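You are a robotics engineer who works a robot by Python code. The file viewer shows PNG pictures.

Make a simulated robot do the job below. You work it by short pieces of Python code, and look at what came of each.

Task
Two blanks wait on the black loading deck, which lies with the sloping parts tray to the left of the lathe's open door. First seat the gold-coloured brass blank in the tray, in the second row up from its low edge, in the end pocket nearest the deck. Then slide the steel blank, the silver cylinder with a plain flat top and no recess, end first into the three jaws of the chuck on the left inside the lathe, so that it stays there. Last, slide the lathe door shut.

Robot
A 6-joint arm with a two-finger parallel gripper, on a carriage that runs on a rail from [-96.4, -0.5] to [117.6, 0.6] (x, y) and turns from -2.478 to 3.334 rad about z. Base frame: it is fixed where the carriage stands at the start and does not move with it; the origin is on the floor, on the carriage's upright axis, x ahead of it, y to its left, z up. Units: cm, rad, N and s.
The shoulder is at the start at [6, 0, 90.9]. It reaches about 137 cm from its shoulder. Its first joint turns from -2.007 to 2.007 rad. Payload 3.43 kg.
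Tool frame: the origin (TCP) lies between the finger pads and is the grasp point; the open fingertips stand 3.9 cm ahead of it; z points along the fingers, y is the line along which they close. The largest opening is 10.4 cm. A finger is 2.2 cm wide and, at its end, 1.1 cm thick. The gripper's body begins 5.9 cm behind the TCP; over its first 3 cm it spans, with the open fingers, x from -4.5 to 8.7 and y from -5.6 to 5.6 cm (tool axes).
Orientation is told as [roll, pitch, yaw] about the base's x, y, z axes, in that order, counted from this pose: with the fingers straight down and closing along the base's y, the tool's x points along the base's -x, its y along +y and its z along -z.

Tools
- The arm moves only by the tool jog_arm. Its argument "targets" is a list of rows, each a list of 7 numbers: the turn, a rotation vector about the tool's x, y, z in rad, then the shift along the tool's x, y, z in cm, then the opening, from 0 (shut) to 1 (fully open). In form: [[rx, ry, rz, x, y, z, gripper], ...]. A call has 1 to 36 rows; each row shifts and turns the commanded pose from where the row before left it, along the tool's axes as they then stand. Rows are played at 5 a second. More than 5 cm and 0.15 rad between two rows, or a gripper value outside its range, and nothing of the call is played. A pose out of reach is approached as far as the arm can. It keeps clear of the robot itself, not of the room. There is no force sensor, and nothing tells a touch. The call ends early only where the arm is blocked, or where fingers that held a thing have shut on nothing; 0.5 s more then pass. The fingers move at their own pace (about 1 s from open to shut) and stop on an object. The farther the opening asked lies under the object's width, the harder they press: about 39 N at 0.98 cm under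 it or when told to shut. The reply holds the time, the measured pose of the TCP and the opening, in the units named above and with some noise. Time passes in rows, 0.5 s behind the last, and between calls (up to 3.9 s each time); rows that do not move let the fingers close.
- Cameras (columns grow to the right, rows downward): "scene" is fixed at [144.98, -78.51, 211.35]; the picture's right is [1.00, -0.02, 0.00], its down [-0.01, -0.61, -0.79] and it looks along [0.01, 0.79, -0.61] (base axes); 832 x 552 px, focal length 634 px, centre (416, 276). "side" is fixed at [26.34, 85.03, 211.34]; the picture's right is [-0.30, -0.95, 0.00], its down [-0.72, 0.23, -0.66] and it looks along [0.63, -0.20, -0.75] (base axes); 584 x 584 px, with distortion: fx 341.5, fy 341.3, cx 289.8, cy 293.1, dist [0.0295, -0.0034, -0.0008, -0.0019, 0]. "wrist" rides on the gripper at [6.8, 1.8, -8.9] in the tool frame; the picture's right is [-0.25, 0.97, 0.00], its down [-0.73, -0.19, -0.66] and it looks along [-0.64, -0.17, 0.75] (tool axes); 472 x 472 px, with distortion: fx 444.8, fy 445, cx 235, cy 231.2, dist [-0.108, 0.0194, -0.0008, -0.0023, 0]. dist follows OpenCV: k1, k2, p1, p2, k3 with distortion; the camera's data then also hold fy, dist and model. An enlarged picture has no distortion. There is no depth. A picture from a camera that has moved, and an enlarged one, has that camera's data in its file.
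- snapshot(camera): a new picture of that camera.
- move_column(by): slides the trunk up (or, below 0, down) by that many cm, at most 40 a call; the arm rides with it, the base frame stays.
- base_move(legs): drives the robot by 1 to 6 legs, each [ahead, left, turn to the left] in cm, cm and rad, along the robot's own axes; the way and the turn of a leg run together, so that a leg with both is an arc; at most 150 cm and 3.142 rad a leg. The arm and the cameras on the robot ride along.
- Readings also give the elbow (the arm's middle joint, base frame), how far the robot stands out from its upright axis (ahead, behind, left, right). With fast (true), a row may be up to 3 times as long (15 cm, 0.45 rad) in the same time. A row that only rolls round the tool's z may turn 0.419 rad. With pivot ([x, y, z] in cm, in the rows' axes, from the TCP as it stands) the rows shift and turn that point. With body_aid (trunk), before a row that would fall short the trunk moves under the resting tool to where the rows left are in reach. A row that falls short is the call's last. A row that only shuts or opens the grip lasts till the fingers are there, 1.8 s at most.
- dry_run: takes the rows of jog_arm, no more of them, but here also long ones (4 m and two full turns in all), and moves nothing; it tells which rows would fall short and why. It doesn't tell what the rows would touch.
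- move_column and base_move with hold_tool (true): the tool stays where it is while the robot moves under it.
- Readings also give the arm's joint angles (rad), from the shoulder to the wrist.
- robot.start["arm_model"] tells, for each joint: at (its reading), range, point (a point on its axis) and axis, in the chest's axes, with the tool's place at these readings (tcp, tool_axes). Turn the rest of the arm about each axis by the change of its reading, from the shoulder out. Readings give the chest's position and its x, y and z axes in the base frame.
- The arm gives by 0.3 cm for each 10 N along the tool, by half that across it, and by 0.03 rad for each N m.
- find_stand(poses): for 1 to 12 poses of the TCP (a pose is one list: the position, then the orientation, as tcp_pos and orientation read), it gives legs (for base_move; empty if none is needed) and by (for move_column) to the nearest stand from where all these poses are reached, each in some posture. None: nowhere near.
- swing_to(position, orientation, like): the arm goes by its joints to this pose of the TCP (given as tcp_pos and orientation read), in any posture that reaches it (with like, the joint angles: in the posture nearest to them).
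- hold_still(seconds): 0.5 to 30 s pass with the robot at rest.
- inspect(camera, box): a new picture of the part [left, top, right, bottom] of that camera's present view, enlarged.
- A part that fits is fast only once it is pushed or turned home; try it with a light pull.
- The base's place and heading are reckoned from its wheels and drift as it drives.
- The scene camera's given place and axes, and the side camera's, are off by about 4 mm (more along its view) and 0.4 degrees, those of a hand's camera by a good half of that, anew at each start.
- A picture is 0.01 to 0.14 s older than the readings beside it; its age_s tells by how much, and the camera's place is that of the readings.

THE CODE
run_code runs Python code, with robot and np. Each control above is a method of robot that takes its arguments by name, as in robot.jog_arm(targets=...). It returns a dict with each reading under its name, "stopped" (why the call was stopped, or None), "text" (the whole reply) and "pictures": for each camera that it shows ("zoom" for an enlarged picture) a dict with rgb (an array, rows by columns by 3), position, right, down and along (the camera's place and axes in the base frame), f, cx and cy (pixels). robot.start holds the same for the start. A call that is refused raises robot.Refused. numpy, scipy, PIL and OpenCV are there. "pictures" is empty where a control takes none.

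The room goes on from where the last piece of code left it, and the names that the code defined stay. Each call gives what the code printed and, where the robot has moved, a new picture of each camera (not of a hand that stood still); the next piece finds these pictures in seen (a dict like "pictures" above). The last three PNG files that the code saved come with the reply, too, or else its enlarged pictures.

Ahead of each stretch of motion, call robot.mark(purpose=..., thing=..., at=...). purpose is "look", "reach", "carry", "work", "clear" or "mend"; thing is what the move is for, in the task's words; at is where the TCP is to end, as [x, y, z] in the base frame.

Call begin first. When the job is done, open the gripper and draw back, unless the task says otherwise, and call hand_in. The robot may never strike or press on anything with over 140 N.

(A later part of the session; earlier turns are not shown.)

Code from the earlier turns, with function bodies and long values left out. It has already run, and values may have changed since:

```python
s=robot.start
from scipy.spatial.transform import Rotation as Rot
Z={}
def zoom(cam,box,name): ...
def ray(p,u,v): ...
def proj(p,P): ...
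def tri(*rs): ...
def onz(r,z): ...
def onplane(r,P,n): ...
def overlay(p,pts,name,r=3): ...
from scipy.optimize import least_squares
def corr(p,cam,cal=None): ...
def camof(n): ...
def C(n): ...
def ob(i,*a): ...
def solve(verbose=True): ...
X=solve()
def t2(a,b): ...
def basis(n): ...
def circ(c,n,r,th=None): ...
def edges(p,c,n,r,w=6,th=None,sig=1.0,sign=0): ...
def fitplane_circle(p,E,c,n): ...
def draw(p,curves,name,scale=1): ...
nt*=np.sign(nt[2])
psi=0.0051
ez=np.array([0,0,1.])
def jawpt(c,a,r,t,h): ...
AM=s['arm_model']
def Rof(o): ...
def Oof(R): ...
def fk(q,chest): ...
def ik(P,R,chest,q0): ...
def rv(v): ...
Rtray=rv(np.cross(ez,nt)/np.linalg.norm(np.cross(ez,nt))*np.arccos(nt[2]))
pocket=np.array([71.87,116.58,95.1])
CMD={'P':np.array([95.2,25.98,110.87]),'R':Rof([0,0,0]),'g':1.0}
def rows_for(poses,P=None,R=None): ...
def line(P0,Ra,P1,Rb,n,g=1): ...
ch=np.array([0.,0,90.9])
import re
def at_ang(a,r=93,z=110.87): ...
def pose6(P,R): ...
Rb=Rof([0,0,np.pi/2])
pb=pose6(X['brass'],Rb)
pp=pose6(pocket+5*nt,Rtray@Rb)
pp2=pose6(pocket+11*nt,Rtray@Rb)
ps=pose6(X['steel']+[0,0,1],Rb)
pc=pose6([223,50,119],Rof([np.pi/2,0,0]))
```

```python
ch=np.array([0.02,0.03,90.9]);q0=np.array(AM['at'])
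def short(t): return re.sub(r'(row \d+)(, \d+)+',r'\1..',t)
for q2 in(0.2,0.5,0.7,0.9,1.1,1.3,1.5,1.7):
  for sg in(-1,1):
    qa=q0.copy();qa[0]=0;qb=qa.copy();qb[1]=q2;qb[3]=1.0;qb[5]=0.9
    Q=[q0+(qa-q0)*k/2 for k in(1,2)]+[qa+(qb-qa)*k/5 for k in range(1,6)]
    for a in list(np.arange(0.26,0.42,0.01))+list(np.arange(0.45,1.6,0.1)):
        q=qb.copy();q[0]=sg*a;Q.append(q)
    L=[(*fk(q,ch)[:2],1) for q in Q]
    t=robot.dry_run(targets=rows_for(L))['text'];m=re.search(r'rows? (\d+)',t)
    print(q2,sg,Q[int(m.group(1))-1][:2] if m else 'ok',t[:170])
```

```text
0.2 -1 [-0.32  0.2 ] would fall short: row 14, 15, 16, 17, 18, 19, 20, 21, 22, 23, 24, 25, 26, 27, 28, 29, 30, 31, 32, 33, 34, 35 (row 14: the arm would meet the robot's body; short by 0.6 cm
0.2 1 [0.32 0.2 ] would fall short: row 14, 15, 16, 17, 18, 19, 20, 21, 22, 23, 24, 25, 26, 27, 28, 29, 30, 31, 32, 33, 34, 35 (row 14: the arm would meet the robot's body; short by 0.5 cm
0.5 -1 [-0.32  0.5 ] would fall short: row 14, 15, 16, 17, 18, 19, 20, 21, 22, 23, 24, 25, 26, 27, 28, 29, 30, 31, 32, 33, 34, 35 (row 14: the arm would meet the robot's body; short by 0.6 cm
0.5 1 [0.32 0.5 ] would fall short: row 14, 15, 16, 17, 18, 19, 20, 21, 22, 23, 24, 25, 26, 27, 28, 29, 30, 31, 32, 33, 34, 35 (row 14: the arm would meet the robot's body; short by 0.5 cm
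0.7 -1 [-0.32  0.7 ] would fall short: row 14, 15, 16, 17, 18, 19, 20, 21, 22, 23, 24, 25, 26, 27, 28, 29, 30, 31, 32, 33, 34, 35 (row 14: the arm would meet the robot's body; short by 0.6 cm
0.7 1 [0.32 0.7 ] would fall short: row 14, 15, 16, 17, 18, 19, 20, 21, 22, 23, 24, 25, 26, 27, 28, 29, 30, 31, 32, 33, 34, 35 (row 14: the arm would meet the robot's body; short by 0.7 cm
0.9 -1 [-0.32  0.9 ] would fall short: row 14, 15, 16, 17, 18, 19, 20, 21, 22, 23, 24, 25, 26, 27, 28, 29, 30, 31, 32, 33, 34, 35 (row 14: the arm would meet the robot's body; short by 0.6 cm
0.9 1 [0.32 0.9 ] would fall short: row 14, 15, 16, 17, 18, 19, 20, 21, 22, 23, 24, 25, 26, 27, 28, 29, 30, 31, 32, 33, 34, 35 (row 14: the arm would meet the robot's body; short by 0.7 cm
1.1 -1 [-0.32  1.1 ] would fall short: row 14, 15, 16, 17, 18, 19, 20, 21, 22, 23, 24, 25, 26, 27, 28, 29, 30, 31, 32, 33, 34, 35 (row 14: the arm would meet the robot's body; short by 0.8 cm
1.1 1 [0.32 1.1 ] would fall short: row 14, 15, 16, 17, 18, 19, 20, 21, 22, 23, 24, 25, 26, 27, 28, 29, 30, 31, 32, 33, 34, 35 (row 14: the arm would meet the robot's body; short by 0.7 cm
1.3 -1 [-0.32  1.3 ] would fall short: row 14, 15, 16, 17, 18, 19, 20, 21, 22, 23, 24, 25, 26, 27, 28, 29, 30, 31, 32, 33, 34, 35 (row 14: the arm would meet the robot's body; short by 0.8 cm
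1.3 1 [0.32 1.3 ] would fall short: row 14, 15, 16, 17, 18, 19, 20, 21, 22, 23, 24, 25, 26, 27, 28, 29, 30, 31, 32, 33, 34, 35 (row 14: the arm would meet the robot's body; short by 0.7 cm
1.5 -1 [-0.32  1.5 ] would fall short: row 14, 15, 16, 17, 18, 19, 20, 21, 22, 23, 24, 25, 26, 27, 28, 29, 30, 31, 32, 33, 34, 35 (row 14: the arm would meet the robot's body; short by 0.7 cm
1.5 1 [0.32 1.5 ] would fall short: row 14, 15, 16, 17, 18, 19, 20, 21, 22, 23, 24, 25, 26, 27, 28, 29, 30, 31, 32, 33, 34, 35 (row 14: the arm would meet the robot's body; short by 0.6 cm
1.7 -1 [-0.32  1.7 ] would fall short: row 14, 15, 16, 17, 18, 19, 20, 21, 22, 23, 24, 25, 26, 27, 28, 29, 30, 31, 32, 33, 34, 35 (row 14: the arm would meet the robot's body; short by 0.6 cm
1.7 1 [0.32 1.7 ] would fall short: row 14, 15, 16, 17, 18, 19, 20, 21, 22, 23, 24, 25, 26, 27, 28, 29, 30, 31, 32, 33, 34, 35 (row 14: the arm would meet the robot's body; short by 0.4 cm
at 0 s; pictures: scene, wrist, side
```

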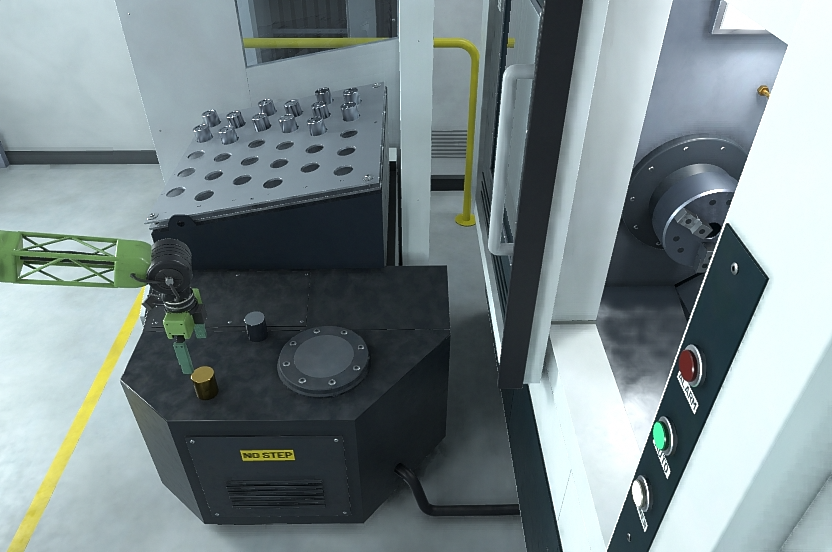

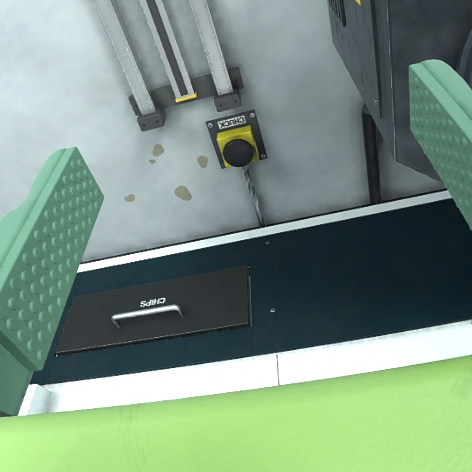

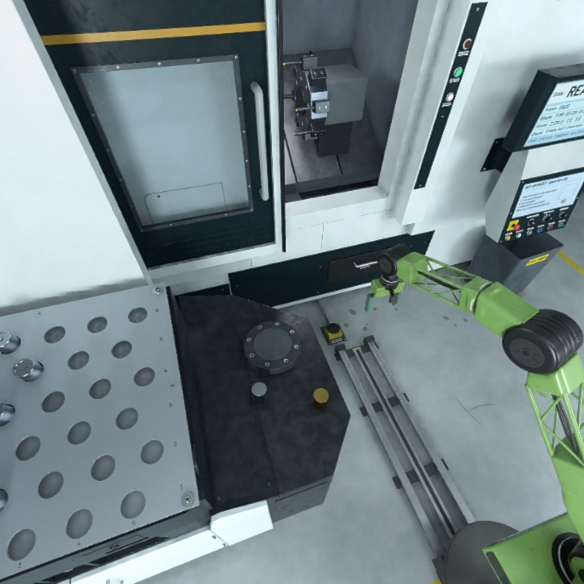

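```python
for P_ in([120,70,90],[110,90,90],[93.4,77.8,72],[150,80,100],[100,105,100]):
    print(P_,robot.find_stand(poses=[pose6(P_,Rof([0,0,0.7]))])['text'].replace('\n','; '))
def ikb(P,R,base,zc,q0):
    Rz=rv([0,0,base[2]]);return ik(Rz.T@(np.array(P)-[base[0],base[1],0]),Rz.T@R,[0,0,zc],q0)
for base in([55,.3,1.28],[62,.3,1.36],[66,.3,1.40]):
  for zc in(111,116,121):
    print(base,zc,[ikb(P_,R_,base,zc,[0,1,0,1,0,1,0])[0][[0,1,3,5]] for P_,R_ in[(pocket+4.5*nt,Rtray@Rb),(pocket+12*nt,Rtray@Rb),(X['steel']+[0,0,1],Rof([0,0,1.2]))]])
print(robot.dry_run(targets=[[0,0,0,0.5,0,39,1]])['text'])
```

```text
[120, 70, 90] legs: [[52.01, 0.26, 0.0], [0.0, 0.0, 0.524]]; by: 10.0
[110, 90, 90] legs: [[83.06, 0.42, 0.0]]; by: 10.0
[93.4, 77.8, 72] legs: [[44.51, 0.22, 0.0], [0.0, 0.0, -0.262]]; by: 0.0
[150, 80, 100] legs: [[112.01, 0.56, 0.0]]; by: 10.0
[100, 105, 100] legs: [[74.51, 0.37, 0.0]]; by: 20.0
[55, 0.3, 1.28] 111 [array([-0.199,  1.201,  0.712,  1.214]), array([-0.212,  1.155,  0.661,  1.311]), array([0.182, 1.117, 1.759, 0.266])]
[55, 0.3, 1.28] 116 [array([-0.199,  1.237,  0.733,  1.157]), array([-0.212,  1.182,  0.707,  1.24 ]), array([0.182, 1.185, 1.729, 0.228])]
[55, 0.3, 1.28] 121 [array([-0.199,  1.28 ,  0.739,  1.11 ]), array([-0.212,  1.215,  0.735,  1.18 ]), array([0.182, 1.254, 1.69 , 0.198])]
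[62, 0.3, 1.36] 111 [array([-0.178,  1.187,  0.746,  1.205]), array([-0.191,  1.142,  0.692,  1.304]), array([0.188, 1.103, 1.83 , 0.208])]
[62, 0.3, 1.36] 116 [array([-0.178,  1.224,  0.766,  1.149]), array([-0.191,  1.17 ,  0.736,  1.235]), array([0.188, 1.172, 1.8  , 0.169])]
[62, 0.3, 1.36] 121 [array([-0.178,  1.267,  0.772,  1.102]), array([-0.191,  1.204,  0.763,  1.175]), array([0.188, 1.243, 1.761, 0.138])]
[66, 0.3, 1.4] 111 [array([-0.172,  1.184,  0.753,  1.208]), array([-0.185,  1.141,  0.696,  1.309]), array([0.183, 1.097, 1.865, 0.18 ])]
[66, 0.3, 1.4] 116 [array([-0.172,  1.222,  0.773,  1.152]), array([-0.185,  1.168,  0.739,  1.239]), array([0.183, 1.167, 1.834, 0.14 ])]
[66, 0.3, 1.4] 121 [array([-0.172,  1.265,  0.778,  1.104]), array([-0.185,  1.203,  0.766,  1.179]), array([0.183, 1.238, 1.795, 0.108])]
every row is in reach
at 0 s; pictures: scene, wrist, side
```

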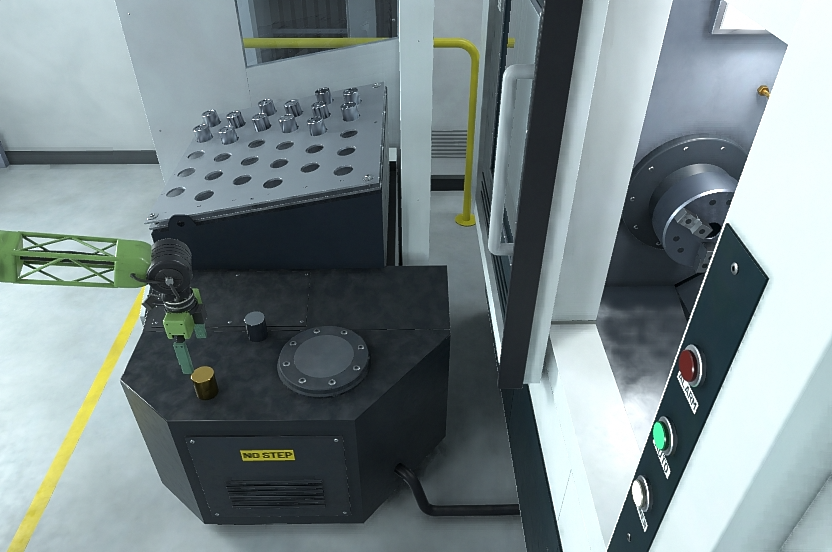

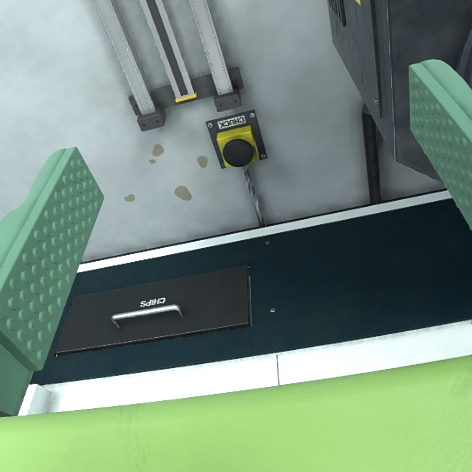

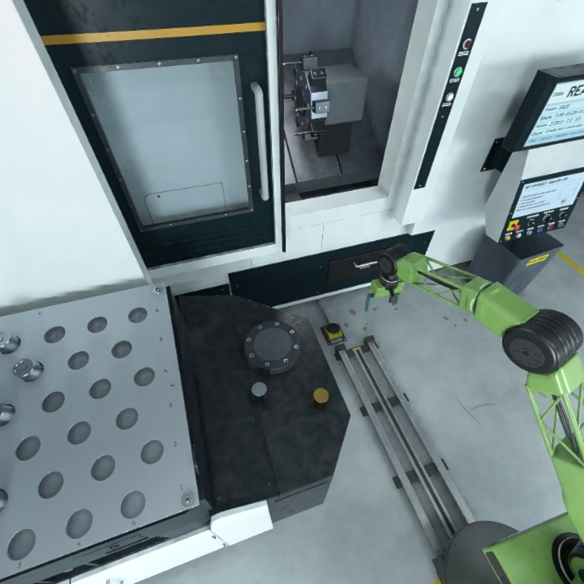

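```python
brass=np.array([82.66,53.09,71.42]);steel=np.array([93.46,77.86,71.45])
robot.mark(purpose='reach',thing='brass blank',at=[82.7,53.1,71.2])
r=robot.base_move(legs=[[0,0,0.308]]);print(r['text'])
```

```text
time: 1.5
tcp_pos: [82.77, 53.6, 110.93]
orientation: [-0.001, 0.0, 0.309]
grip_width: 10.4
joint angles: [-0.283, 0.689, 0.0, 1.173, -0.002, 1.278, 0.283]
elbow: [45.27, 28.34, 141.31]
trunk travel left (down, up): [-52.4, 46.6]
robot x, y, heading: [-0.36, -0.03, 0.306]
stands out: [138.2, 118.0, 48.5, 54.8]
chest position: [0.11, -0.04, 90.99]
chest axes: [[0.953, 0.3029, 0.0], [-0.3029, 0.953, 0.0], [0.0, 0.0, 1.0]]
at 1 s; pictures: scene, wrist, side
```

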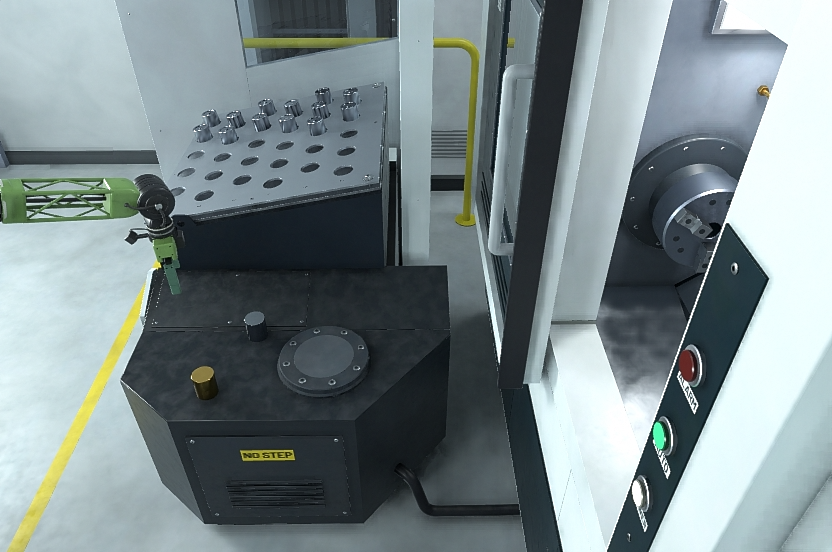

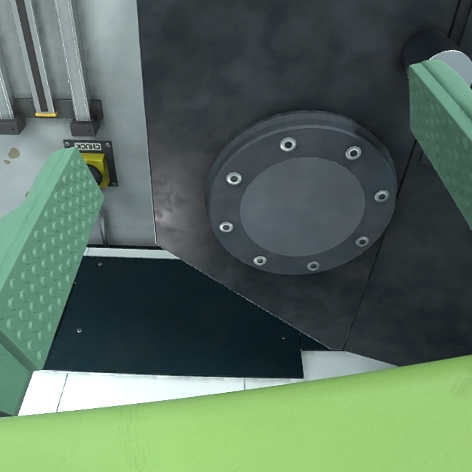

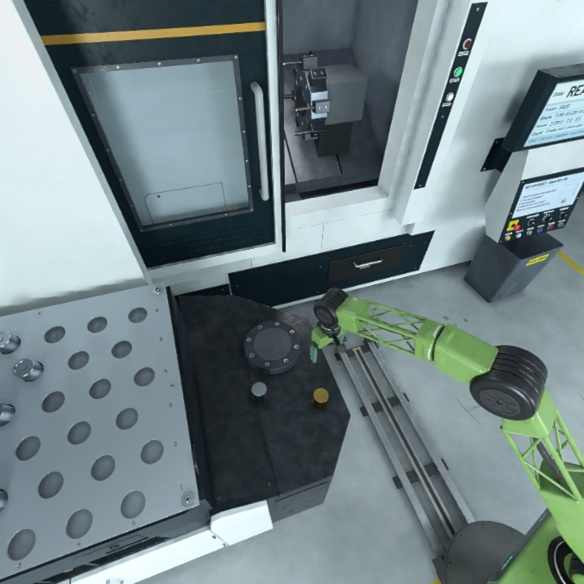

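```python
def zoom_at(cam,P,half,name):
    base=C('sc0' if cam=='scene' else 'sd0');u,v=proj(base,P)[0];hw=half*(1.507 if cam=='scene' else 1)
    W,Hh=(832,552) if cam=='scene' else(584,584)
    box=[int(max(0,u-hw)),int(max(0,v-half)),int(min(W,u+hw)),int(min(Hh,v+half))]
    Z[name]=robot.inspect(camera=cam,box=box)['pictures']['zoom'];return C(name)
def tips(P,R,w=10.4): return [P+R@np.array([dx,sg*(w/2+t),3.9]) for dx in(-1.1,1.1) for sg in(-1,1) for t in(0,1.1)]
P1=np.array(r['tcp_pos']);R1=Rof(r['orientation'])
overlay(zoom_at('scene',P1,46,'sc_g1'),tips(P1,R1),'a',2);overlay(zoom_at('side',P1,35,'sd_g1'),tips(P1,R1),'b',2)
Z['w1']=seen['wrist']
draw(C('w1'),[circ(X['f%d'%i],ez,0.45) for i in range(8)]+[circ(steel,ez,3.25),circ(steel-7.5*ez,ez,3.25)],'c',2)
sn=robot.snapshot(camera='wrist');print(sn['text'])
```

```text
taken
at 1 s; pictures: a.png, b.png, c.png
```

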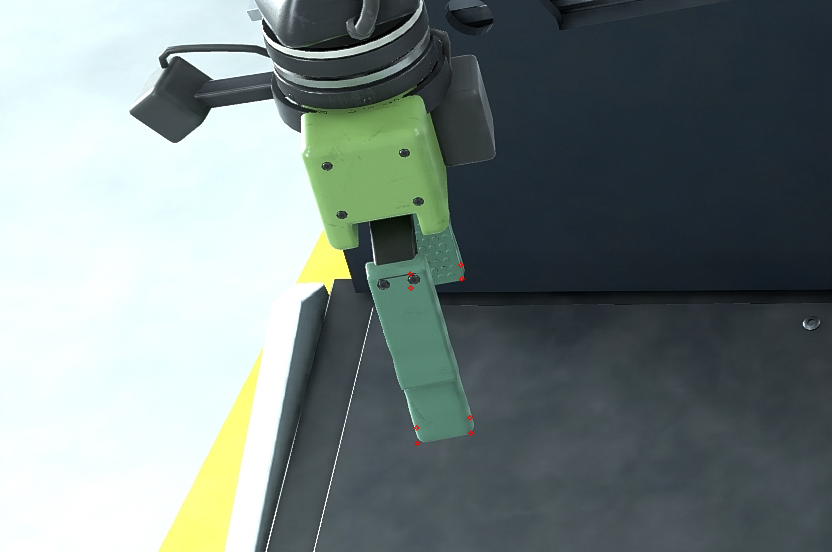

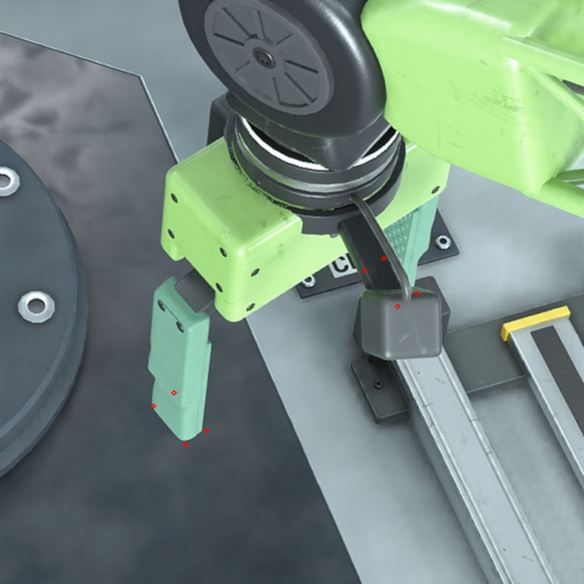

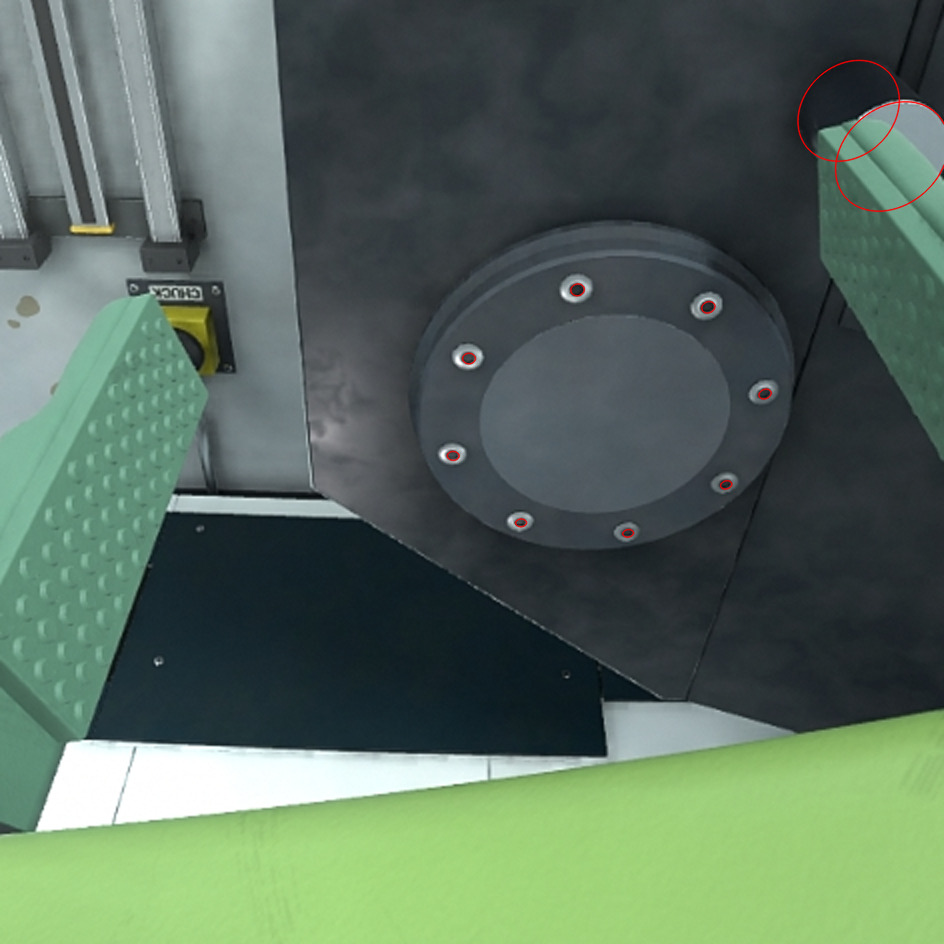

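```python
b0=X['tb1']-nt*((X['tb1']-pocket)@nt);print(b0)
b1=onplane(ray(C('sc_pocket'),672,234),pocket+0.1*nt,nt)-0.1*nt;print(b1)
for d in(2,2.25,2.5,2.75,3): print(d,proj(C('sc_pocket'),b0-d*nt),proj(C('sc_pocket'),b1-d*nt))
draw(C('sc_pocket'),[circ(b-d*nt,nt,0.8) for b in(b0,b1) for d in(2.8,)],'a',2)
draw(C('sc_blanks'),[circ(b-[0,0,h],[0,0,1],3.25) for b in[brass,steel] for h in(0,7.5)],'b',2)
```

```text
[ 55.883 107.768  91.935]
[ 90.967 107.847  98.805]
2 [[ 96.25  368.845]] [[684.804 265.105]]
2.25 [[ 98.144 372.387]] [[686.319 268.783]]
2.5 [[100.036 375.925]] [[687.831 272.456]]
2.75 [[101.925 379.458]] [[689.341 276.125]]
3 [[103.811 382.986]] [[690.849 279.788]]
at 1 s; pictures: a.png, b.png
```

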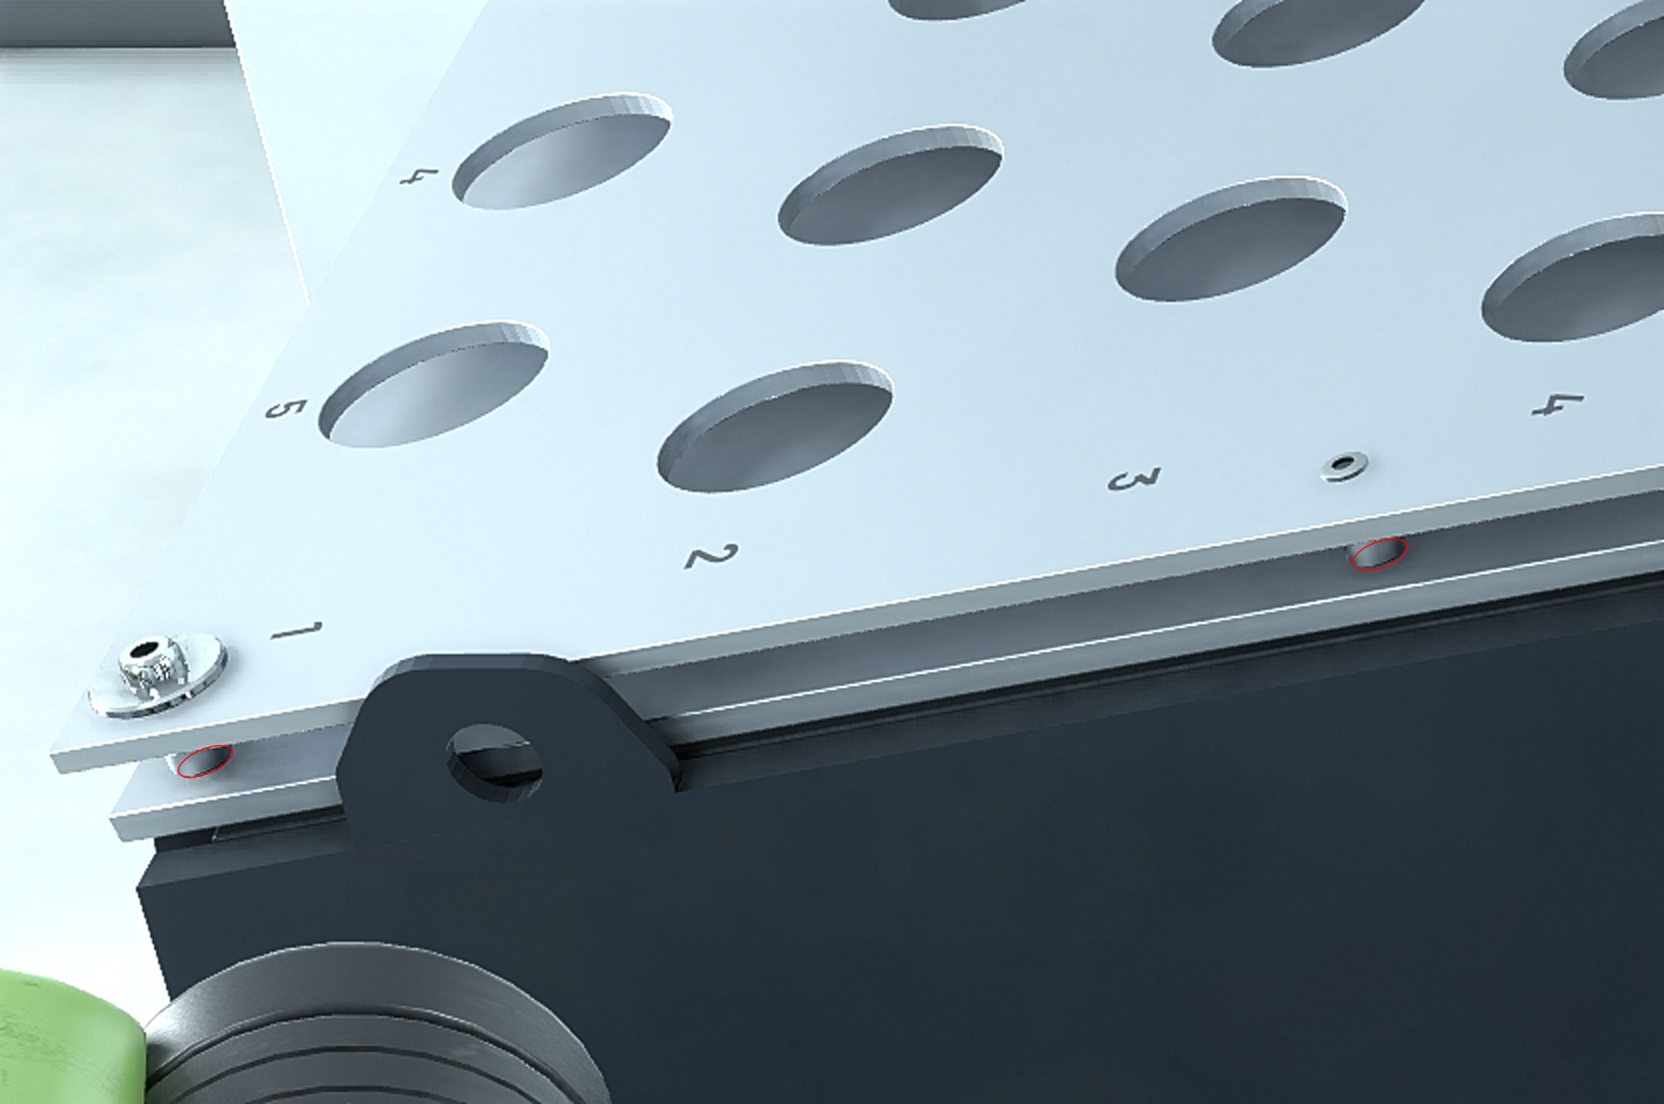

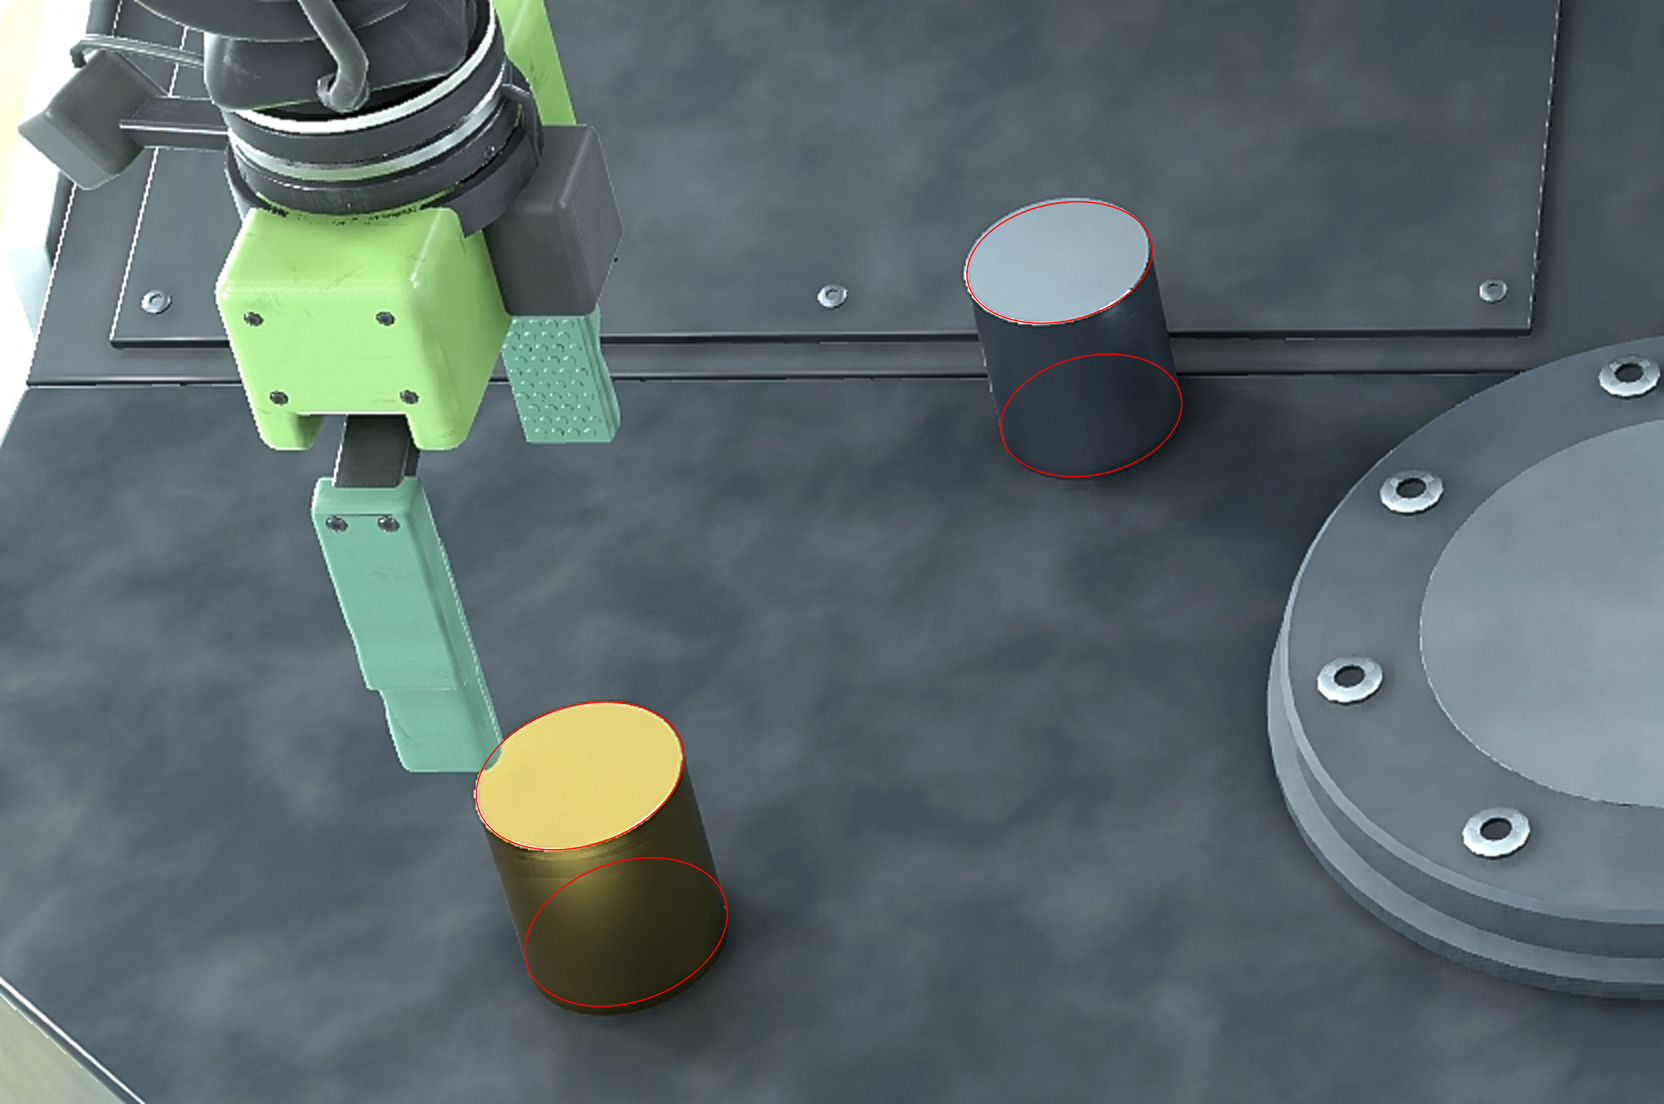

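```python
from scipy.spatial.transform import Slerp
from scipy.ndimage import gaussian_filter1d
def plan(wps,vmax=4.5,wmax=0.13,acc=1.2,blend=3.0,vend=None,start=None):
    """wps: list of (P,R,g[,vmax of the stretch up to it]); corners are rounded, speed eased"""
    st=start or CMD
    W=[(st['P'],st['R'],st['g'],vmax)]+[(np.array(w[0],float),w[1],w[2],w[3] if len(w)>3 else vmax) for w in wps]
    Ls=[max(np.linalg.norm(b[0]-a[0]),np.linalg.norm(Rot.from_matrix(a[1].T@b[1]).as_rotvec())*vmax/wmax,1e-3) for a,b in zip(W,W[1:])]
    S=np.r_[0,np.cumsum(Ls)];N=max(int(S[-1]/0.05),40);ss=np.linspace(0,S[-1],N);ds=ss[1]
    Pp=np.stack([np.interp(ss,S,[w[0][k] for w in W]) for k in range(3)],1)
    Q=Slerp(S,Rot.from_matrix([w[1] for w in W]))(ss).as_quat()
    for i in range(1,N):
        if Q[i]@Q[i-1]<0: Q[i]*=-1
    D=np.c_[Pp,Q];G=np.interp(ss,S,[w[2] for w in W])
    if len(W)>2 and blend>0:
        m=min(int(blend/ds),N-2);k=np.hanning(2*m+1);k/=k.sum()
        E=np.r_[2*D[0]-D[m:0:-1],D,2*D[-1]-D[-2:-m-2:-1]]
        D=np.stack([np.convolve(E[:,j],k,'valid') for j in range(7)],1)
    v=np.array([W[min(np.searchsorted(S,x,'right'),len(W)-1)][3] for x in ss],float);v[0]=v[-1]=0.05
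    for i in range(1,N): v[i]=min(v[i],np.sqrt(v[i-1]**2+2*acc*ds))
    for i in range(N-2,-1,-1): v[i]=min(v[i],np.sqrt(v[i+1]**2+2*acc*ds))
    t=np.r_[0,np.cumsum(2*ds/(v[1:]+v[:-1]))];n=max(int(np.ceil(t[-1])),1);out=[]
    for tt in np.linspace(0,t[-1],n+1)[1:]:
        d=np.array([np.interp(tt,t,D[:,j]) for j in range(7)])
        out.append((d[:3],Rot.from_quat(d[3:]).as_matrix(),float(np.clip(np.interp(tt,t,G),0,1))))
    return out
LAST={}
def play(L,check=True):
    global r
    for i in range(0,len(L),36):
        part=L[i:i+36];rows=rows_for(part)
        if check:
            t=robot.dry_run(targets=rows)['text']
            if 'every row' not in t: print('NOT PLAYED',short(t));return False
        r=robot.jog_arm(targets=rows);CMD.update(P=np.array(part[-1][0]),R=part[-1][1],g=part[-1][2])
        print(len(part),'rows; cmd',CMD['P'],Oof(CMD['R']),'meas',r['tcp_pos'],r['orientation'],'w',r['grip_width'],'q',r['joint angles'],'chest',r['chest position'],'t',r['time'])
        if r['stopped'] or 'short' in r['text']: print(r['text']);return False
    return True
def sync(): CMD.update(P=np.array(r['tcp_pos']),R=Rof(r['orientation']))
CMD.update(P=np.array([82.79,53.58,110.9]),R=Rof([0,0,0.308]),g=1.0)
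play(plan([(brass+[0,0,6],CMD['R'],1),(brass,CMD['R'],1,2.0)]))
```

```text
14 rows; cmd [82.66 53.09 71.42] [0.    0.    0.308] meas [82.66, 53.01, 71.52] [0.001, 0.0, 0.311] w 10.4 q [-0.279, 0.977, 0.0, 1.482, 0.0, 0.682, 0.279] chest [0.11, -0.06, 90.99] t 4.7
at 5 s; pictures: scene, wrist, side
```

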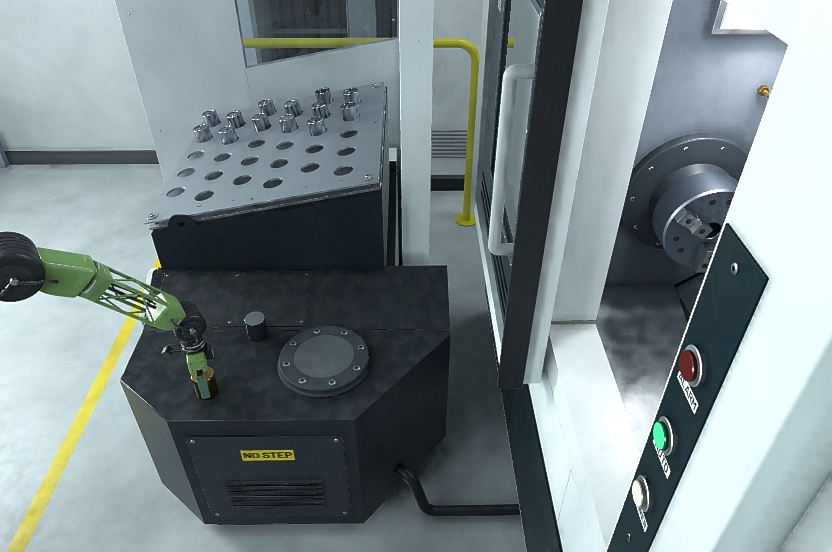

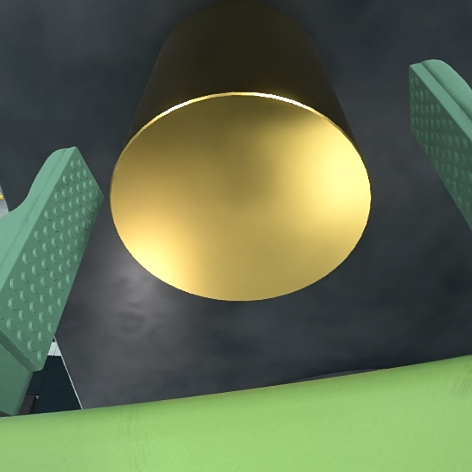

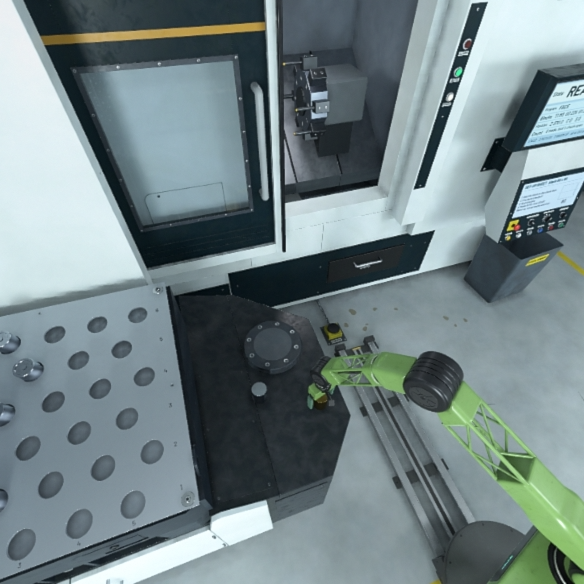

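```python
def rel(p,P,R): return R.T@(p['position']-P),R.T@np.stack([p['right'],p['down'],p['along']],1)
print(rel(s['pictures']['wrist'],np.array(s['tcp_pos']),Rof(s['orientation'])))
print(list(r['pictures']))
if 'wrist' in r['pictures']: print(rel(r['pictures']['wrist'],np.array(r['tcp_pos']),Rof(r['orientation'])))
print(rel(seen['wrist'],np.array(r['tcp_pos']),Rof(r['orientation'])))
for i in range(3):
    p=robot.snapshot(camera='wrist')['pictures']['wrist'];print(p['position'],p['along'],p['right'])
```

```text
(array([ 6.771,  1.709, -8.915]), array([[-0.253, -0.731, -0.634],
       [ 0.967, -0.19 , -0.167],
       [ 0.002, -0.655,  0.755]]))
[]
(array([ 6.736,  1.796, -8.848]), array([[-0.255, -0.729, -0.636],
       [ 0.967, -0.192, -0.168],
       [ 0.   , -0.657,  0.754]]))
[75.7  52.65 80.37] [ 0.656  0.035 -0.754] [-0.053  0.999  0.001]
[75.7  52.65 80.37] [ 0.656  0.035 -0.754] [-0.053  0.999  0.001]
[75.7  52.65 80.37] [ 0.656  0.035 -0.754] [-0.053  0.999  0.001]
at 5 s; pictures: none, as the robot has not moved
```

```python
w0=s['pictures']['wrist'];Rtc=np.array(AM['tool_axes'])@np.stack([w0['right'],w0['down'],w0['along']],1);ttc=np.array([6.75,1.76,-8.9])
def toolpose(p=None):
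    p=p or robot.snapshot(camera='wrist')['pictures']['wrist']
    R=np.stack([p['right'],p['down'],p['along']],1)@Rtc.T;U,_,Vt=np.linalg.svd(R);R=U@Vt
    return p['position']-R@ttc,R
def intool(p):
    q=dict(p);q.update(position=ttc,right=Rtc[:,0],down=Rtc[:,1],along=Rtc[:,2]);return corr(q,'wrist')
def fit3d(p,c,n,rad,w=14,th=None,free=True):
    for it in range(3):
        E=edges(p,c,n,rad,w=w if it==0 else 4,th=th);D=np.array([ray(p,*e)[1] for e in E]);o_=p['position'];a,b,n0=basis(n)
        def f(x):
            nn=n0+(x[3]*a+x[4]*b if free else 0);Q=o_+D*(((x[:3]-o_)@nn)/(D@nn))[:,None]
            return np.r_[np.linalg.norm(Q-x[:3],axis=1)-rad,x[3:]*0.01]
        o=least_squares(f,np.r_[c,0,0],loss='cauchy',f_scale=0.02);c=o.x[:3];n=n0+o.x[3]*a+o.x[4]*b;n=n/np.linalg.norm(n)
    return c,n,np.median(np.abs(o.fun))
Z['w2']=seen['wrist'];p=intool(Z['w2']);P_,R_=toolpose(Z['w2']);print(P_,Oof(R_))
print(fit3d(p,np.zeros(3),ez,3.25,free=False));print(fit3d(p,np.zeros(3),ez,3.25))
c=fit3d(p,np.zeros(3),ez,3.25,free=False)[0]
q=dict(p);q['rgb']=(255*(p['rgb']/255.)**0.55).astype(np.uint8)
draw(q,[circ(c,ez,3.25),circ(c+7.5*ez,ez,3.25)],'a',2)
```

```text
[82.679 53.037 71.481] [ 0.    -0.002  0.309]
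(array([-0.089, -0.032,  0.008]), array([0., 0., 1.]), np.float64(0.010919610268752322))
(array([-0.11 , -0.046,  0.049]), array([-0.011,  0.003,  1.   ]), np.float64(0.007135516320557311))
at 5 s; pictures: a.png
```

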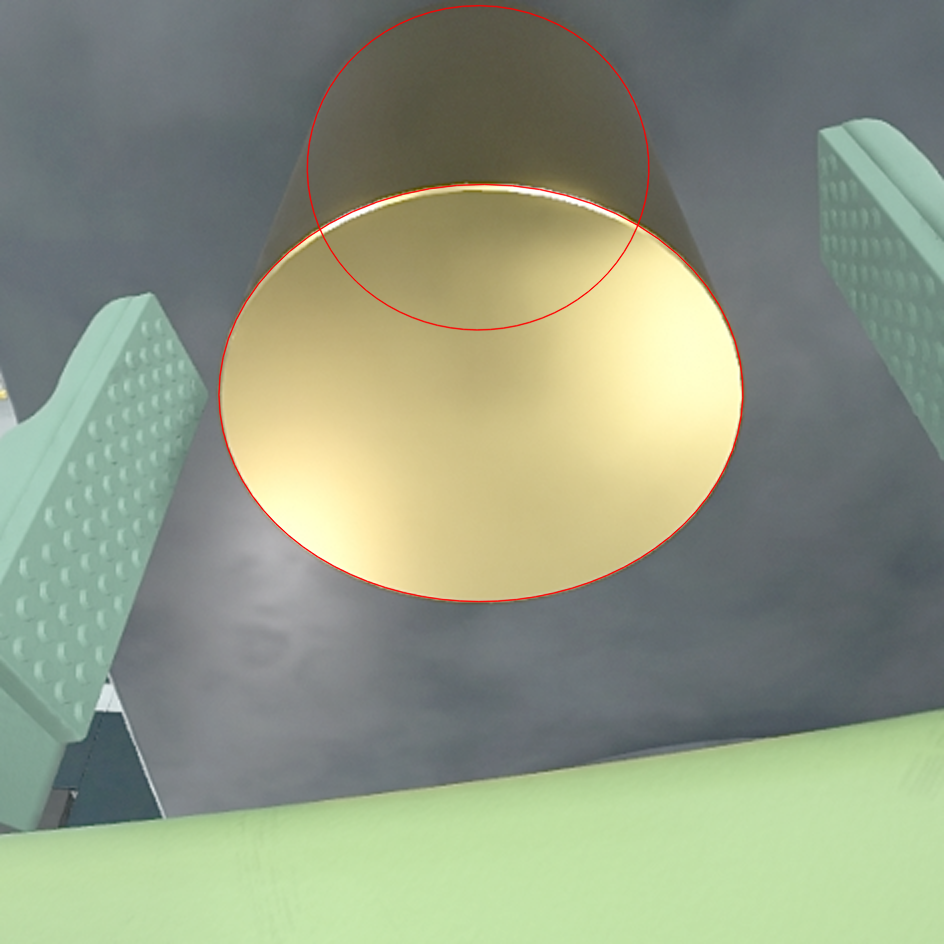

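```python
play([(CMD['P'],CMD['R'],0.0)],check=False)
if 5.9<r['grip_width']<6.8:
    robot.mark(purpose='carry',thing='brass blank',at=[float(v) for v in np.round(pocket+4.7*nt,1)])
    play(plan([(brass+[0,0,15],CMD['R'],0)],vmax=3.5,acc=1.0))
    p=robot.snapshot(camera='wrist')['pictures']['wrist'];print(toolpose(p)[0],Oof(toolpose(p)[1]),fit3d(intool(p),np.zeros(3),ez,3.25))
```

```text
1 rows; cmd [82.66 53.09 71.42] [0.    0.    0.308] meas [82.69, 52.99, 71.47] [0.001, 0.0, 0.311] w 6.5 q [-0.279, 0.977, 0.0, 1.482, 0.0, 0.682, 0.279] chest [0.11, -0.05, 90.99] t 5.9
8 rows; cmd [82.66 53.09 86.42] [0.    0.    0.308] meas [82.79, 53.09, 86.42] [0.001, 0.001, 0.311] w 6.5 q [-0.279, 0.833, 0.0, 1.433, 0.0, 0.876, 0.279] chest [0.1, 0.03, 90.87] t 8.6
[82.648 53.109 86.641] [-0.001  0.     0.308] (array([-0.073,  0.04 ,  0.002]), array([-0.006, -0.002,  1.   ]), np.float64(0.011203834504796895))
at 9 s; pictures: scene, wrist, side
```

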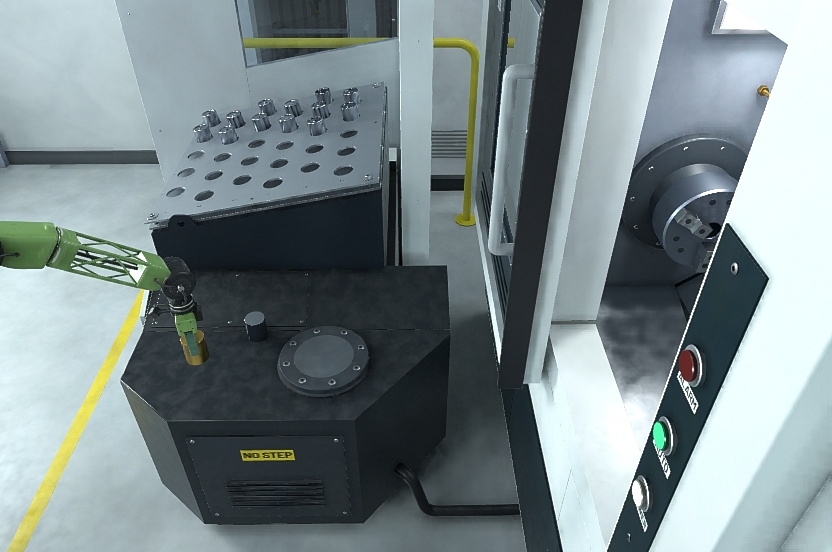

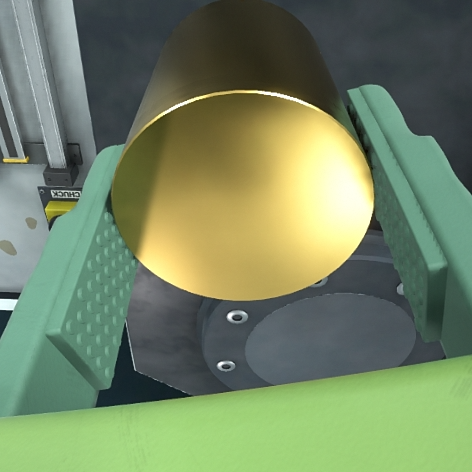

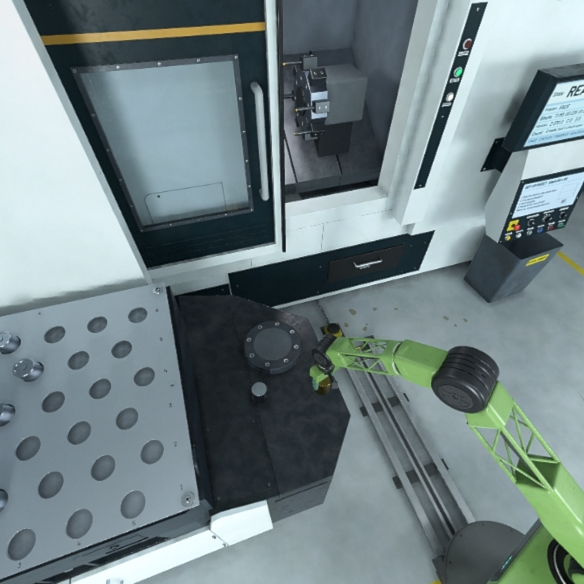

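```python
def leg(h0,d,th):
    a=psi-h0-th/2;k=d/np.sinc(th/2/np.pi);return [float(k*np.cos(a)),float(k*np.sin(a)),float(th)]
r=robot.move_column(by=24);print(r['text'])
if not r['stopped']:
    print(leg(0.308,58,0.952));r=robot.base_move(legs=[leg(0.308,58,0.952)]);print(r['text'])
```

```text
time: 12.1
tcp_pos: [82.72, 53.15, 110.22]
orientation: [0.001, 0.001, 0.311]
grip_width: 6.5
joint angles: [-0.279, 0.834, 0.0, 1.435, 0.0, 0.874, 0.279]
elbow: [50.6, 32.24, 158.01]
trunk travel left (down, up): [-76.4, 22.6]
robot x, y, heading: [-0.37, -0.04, 0.307]
stands out: [138.2, 118.0, 48.5, 54.8]
chest position: [-0.03, 0.07, 114.83]
chest axes: [[0.9529, 0.3033, -0.0008], [-0.3033, 0.9529, -0.0002], [0.0007, 0.0004, 1.0]]
[42.878802244856914, -42.32512540763513, 0.952]
time: 15.7
tcp_pos: [63.67, 98.39, 110.27]
orientation: [0.001, 0.003, 1.257]
grip_width: 6.5
joint angles: [-0.278, 0.834, 0.0, 1.435, 0.0, 0.874, 0.279]
elbow: [62.43, 60.14, 157.77]
trunk travel left (down, up): [-76.4, 22.6]
robot x, y, heading: [58.56, 0.46, 1.256]
stands out: [101.8, 68.7, 173.2, 82.1]
chest position: [58.57, 0.46, 114.91]
chest axes: [[0.3096, 0.9509, -0.0009], [-0.9509, 0.3096, -0.0002], [0.0001, 0.001, 1.0]]
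cut short: leg 1
at 16 s; pictures: scene, wrist, side
```

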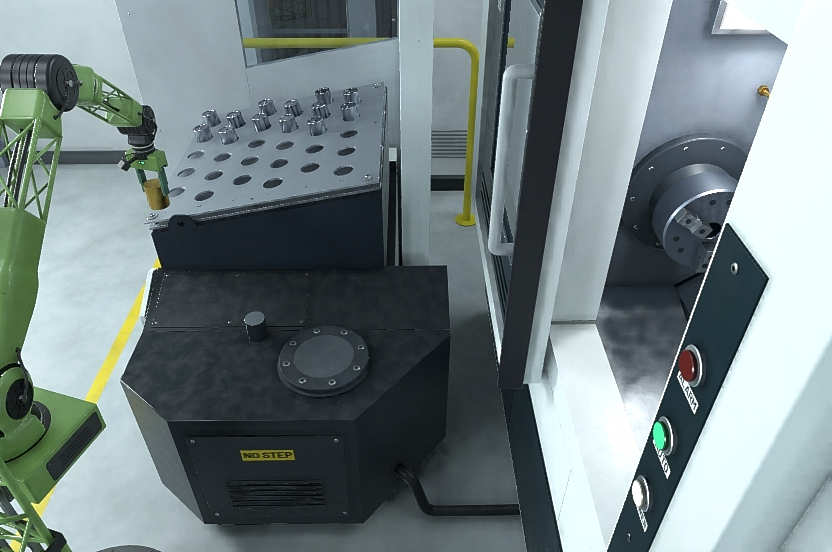

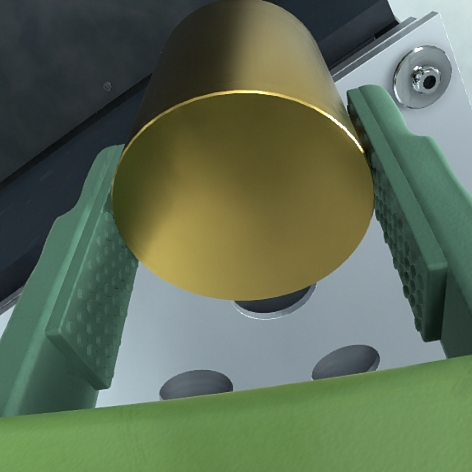

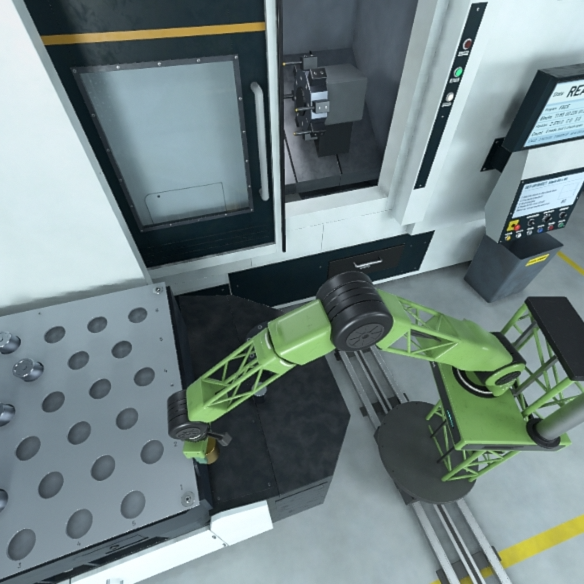

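```python
Z['w3']=seen['wrist'];P3,R3=toolpose(Z['w3']);print(P3,Oof(R3),fit3d(intool(Z['w3']),np.zeros(3),ez,3.25))
def blankc(P,R,c=(-0.07,0.02,0),h=7.5): return [circ(P+R@(np.array(c)+[0,0,d]),R[:,2],3.25) for d in(0,h)]
def tipc(P,R,w): return [np.array([P+R@np.array([dx,sg*(w/2+t),3.9]) for dx,t in[(-1.1,0),(1.1,0),(1.1,1.1),(-1.1,1.1)]]) for sg in(-1,1)]
draw(zoom_at('scene',P3,46,'sc_g3'),blankc(P3,R3)+tipc(P3,R3,6.5),'a',1.5);draw(zoom_at('side',P3,35,'sd_g3'),blankc(P3,R3)+tipc(P3,R3,6.5),'b',1.5)
draw(C('w3'),[circ(X['h'+k],nt,3.5) for k in['1a','2a','2b','1b','3a']]+[circ(X['tb1'],nt,.4)],'c',2)
```

```text
[ 63.81   98.484 110.297] [-0.002  0.001  1.257] (array([-0.078,  0.01 , -0.012]), array([0.002, 0.013, 1.   ]), np.float64(0.010885190839386771))
at 16 s; pictures: a.png, b.png, c.png
```

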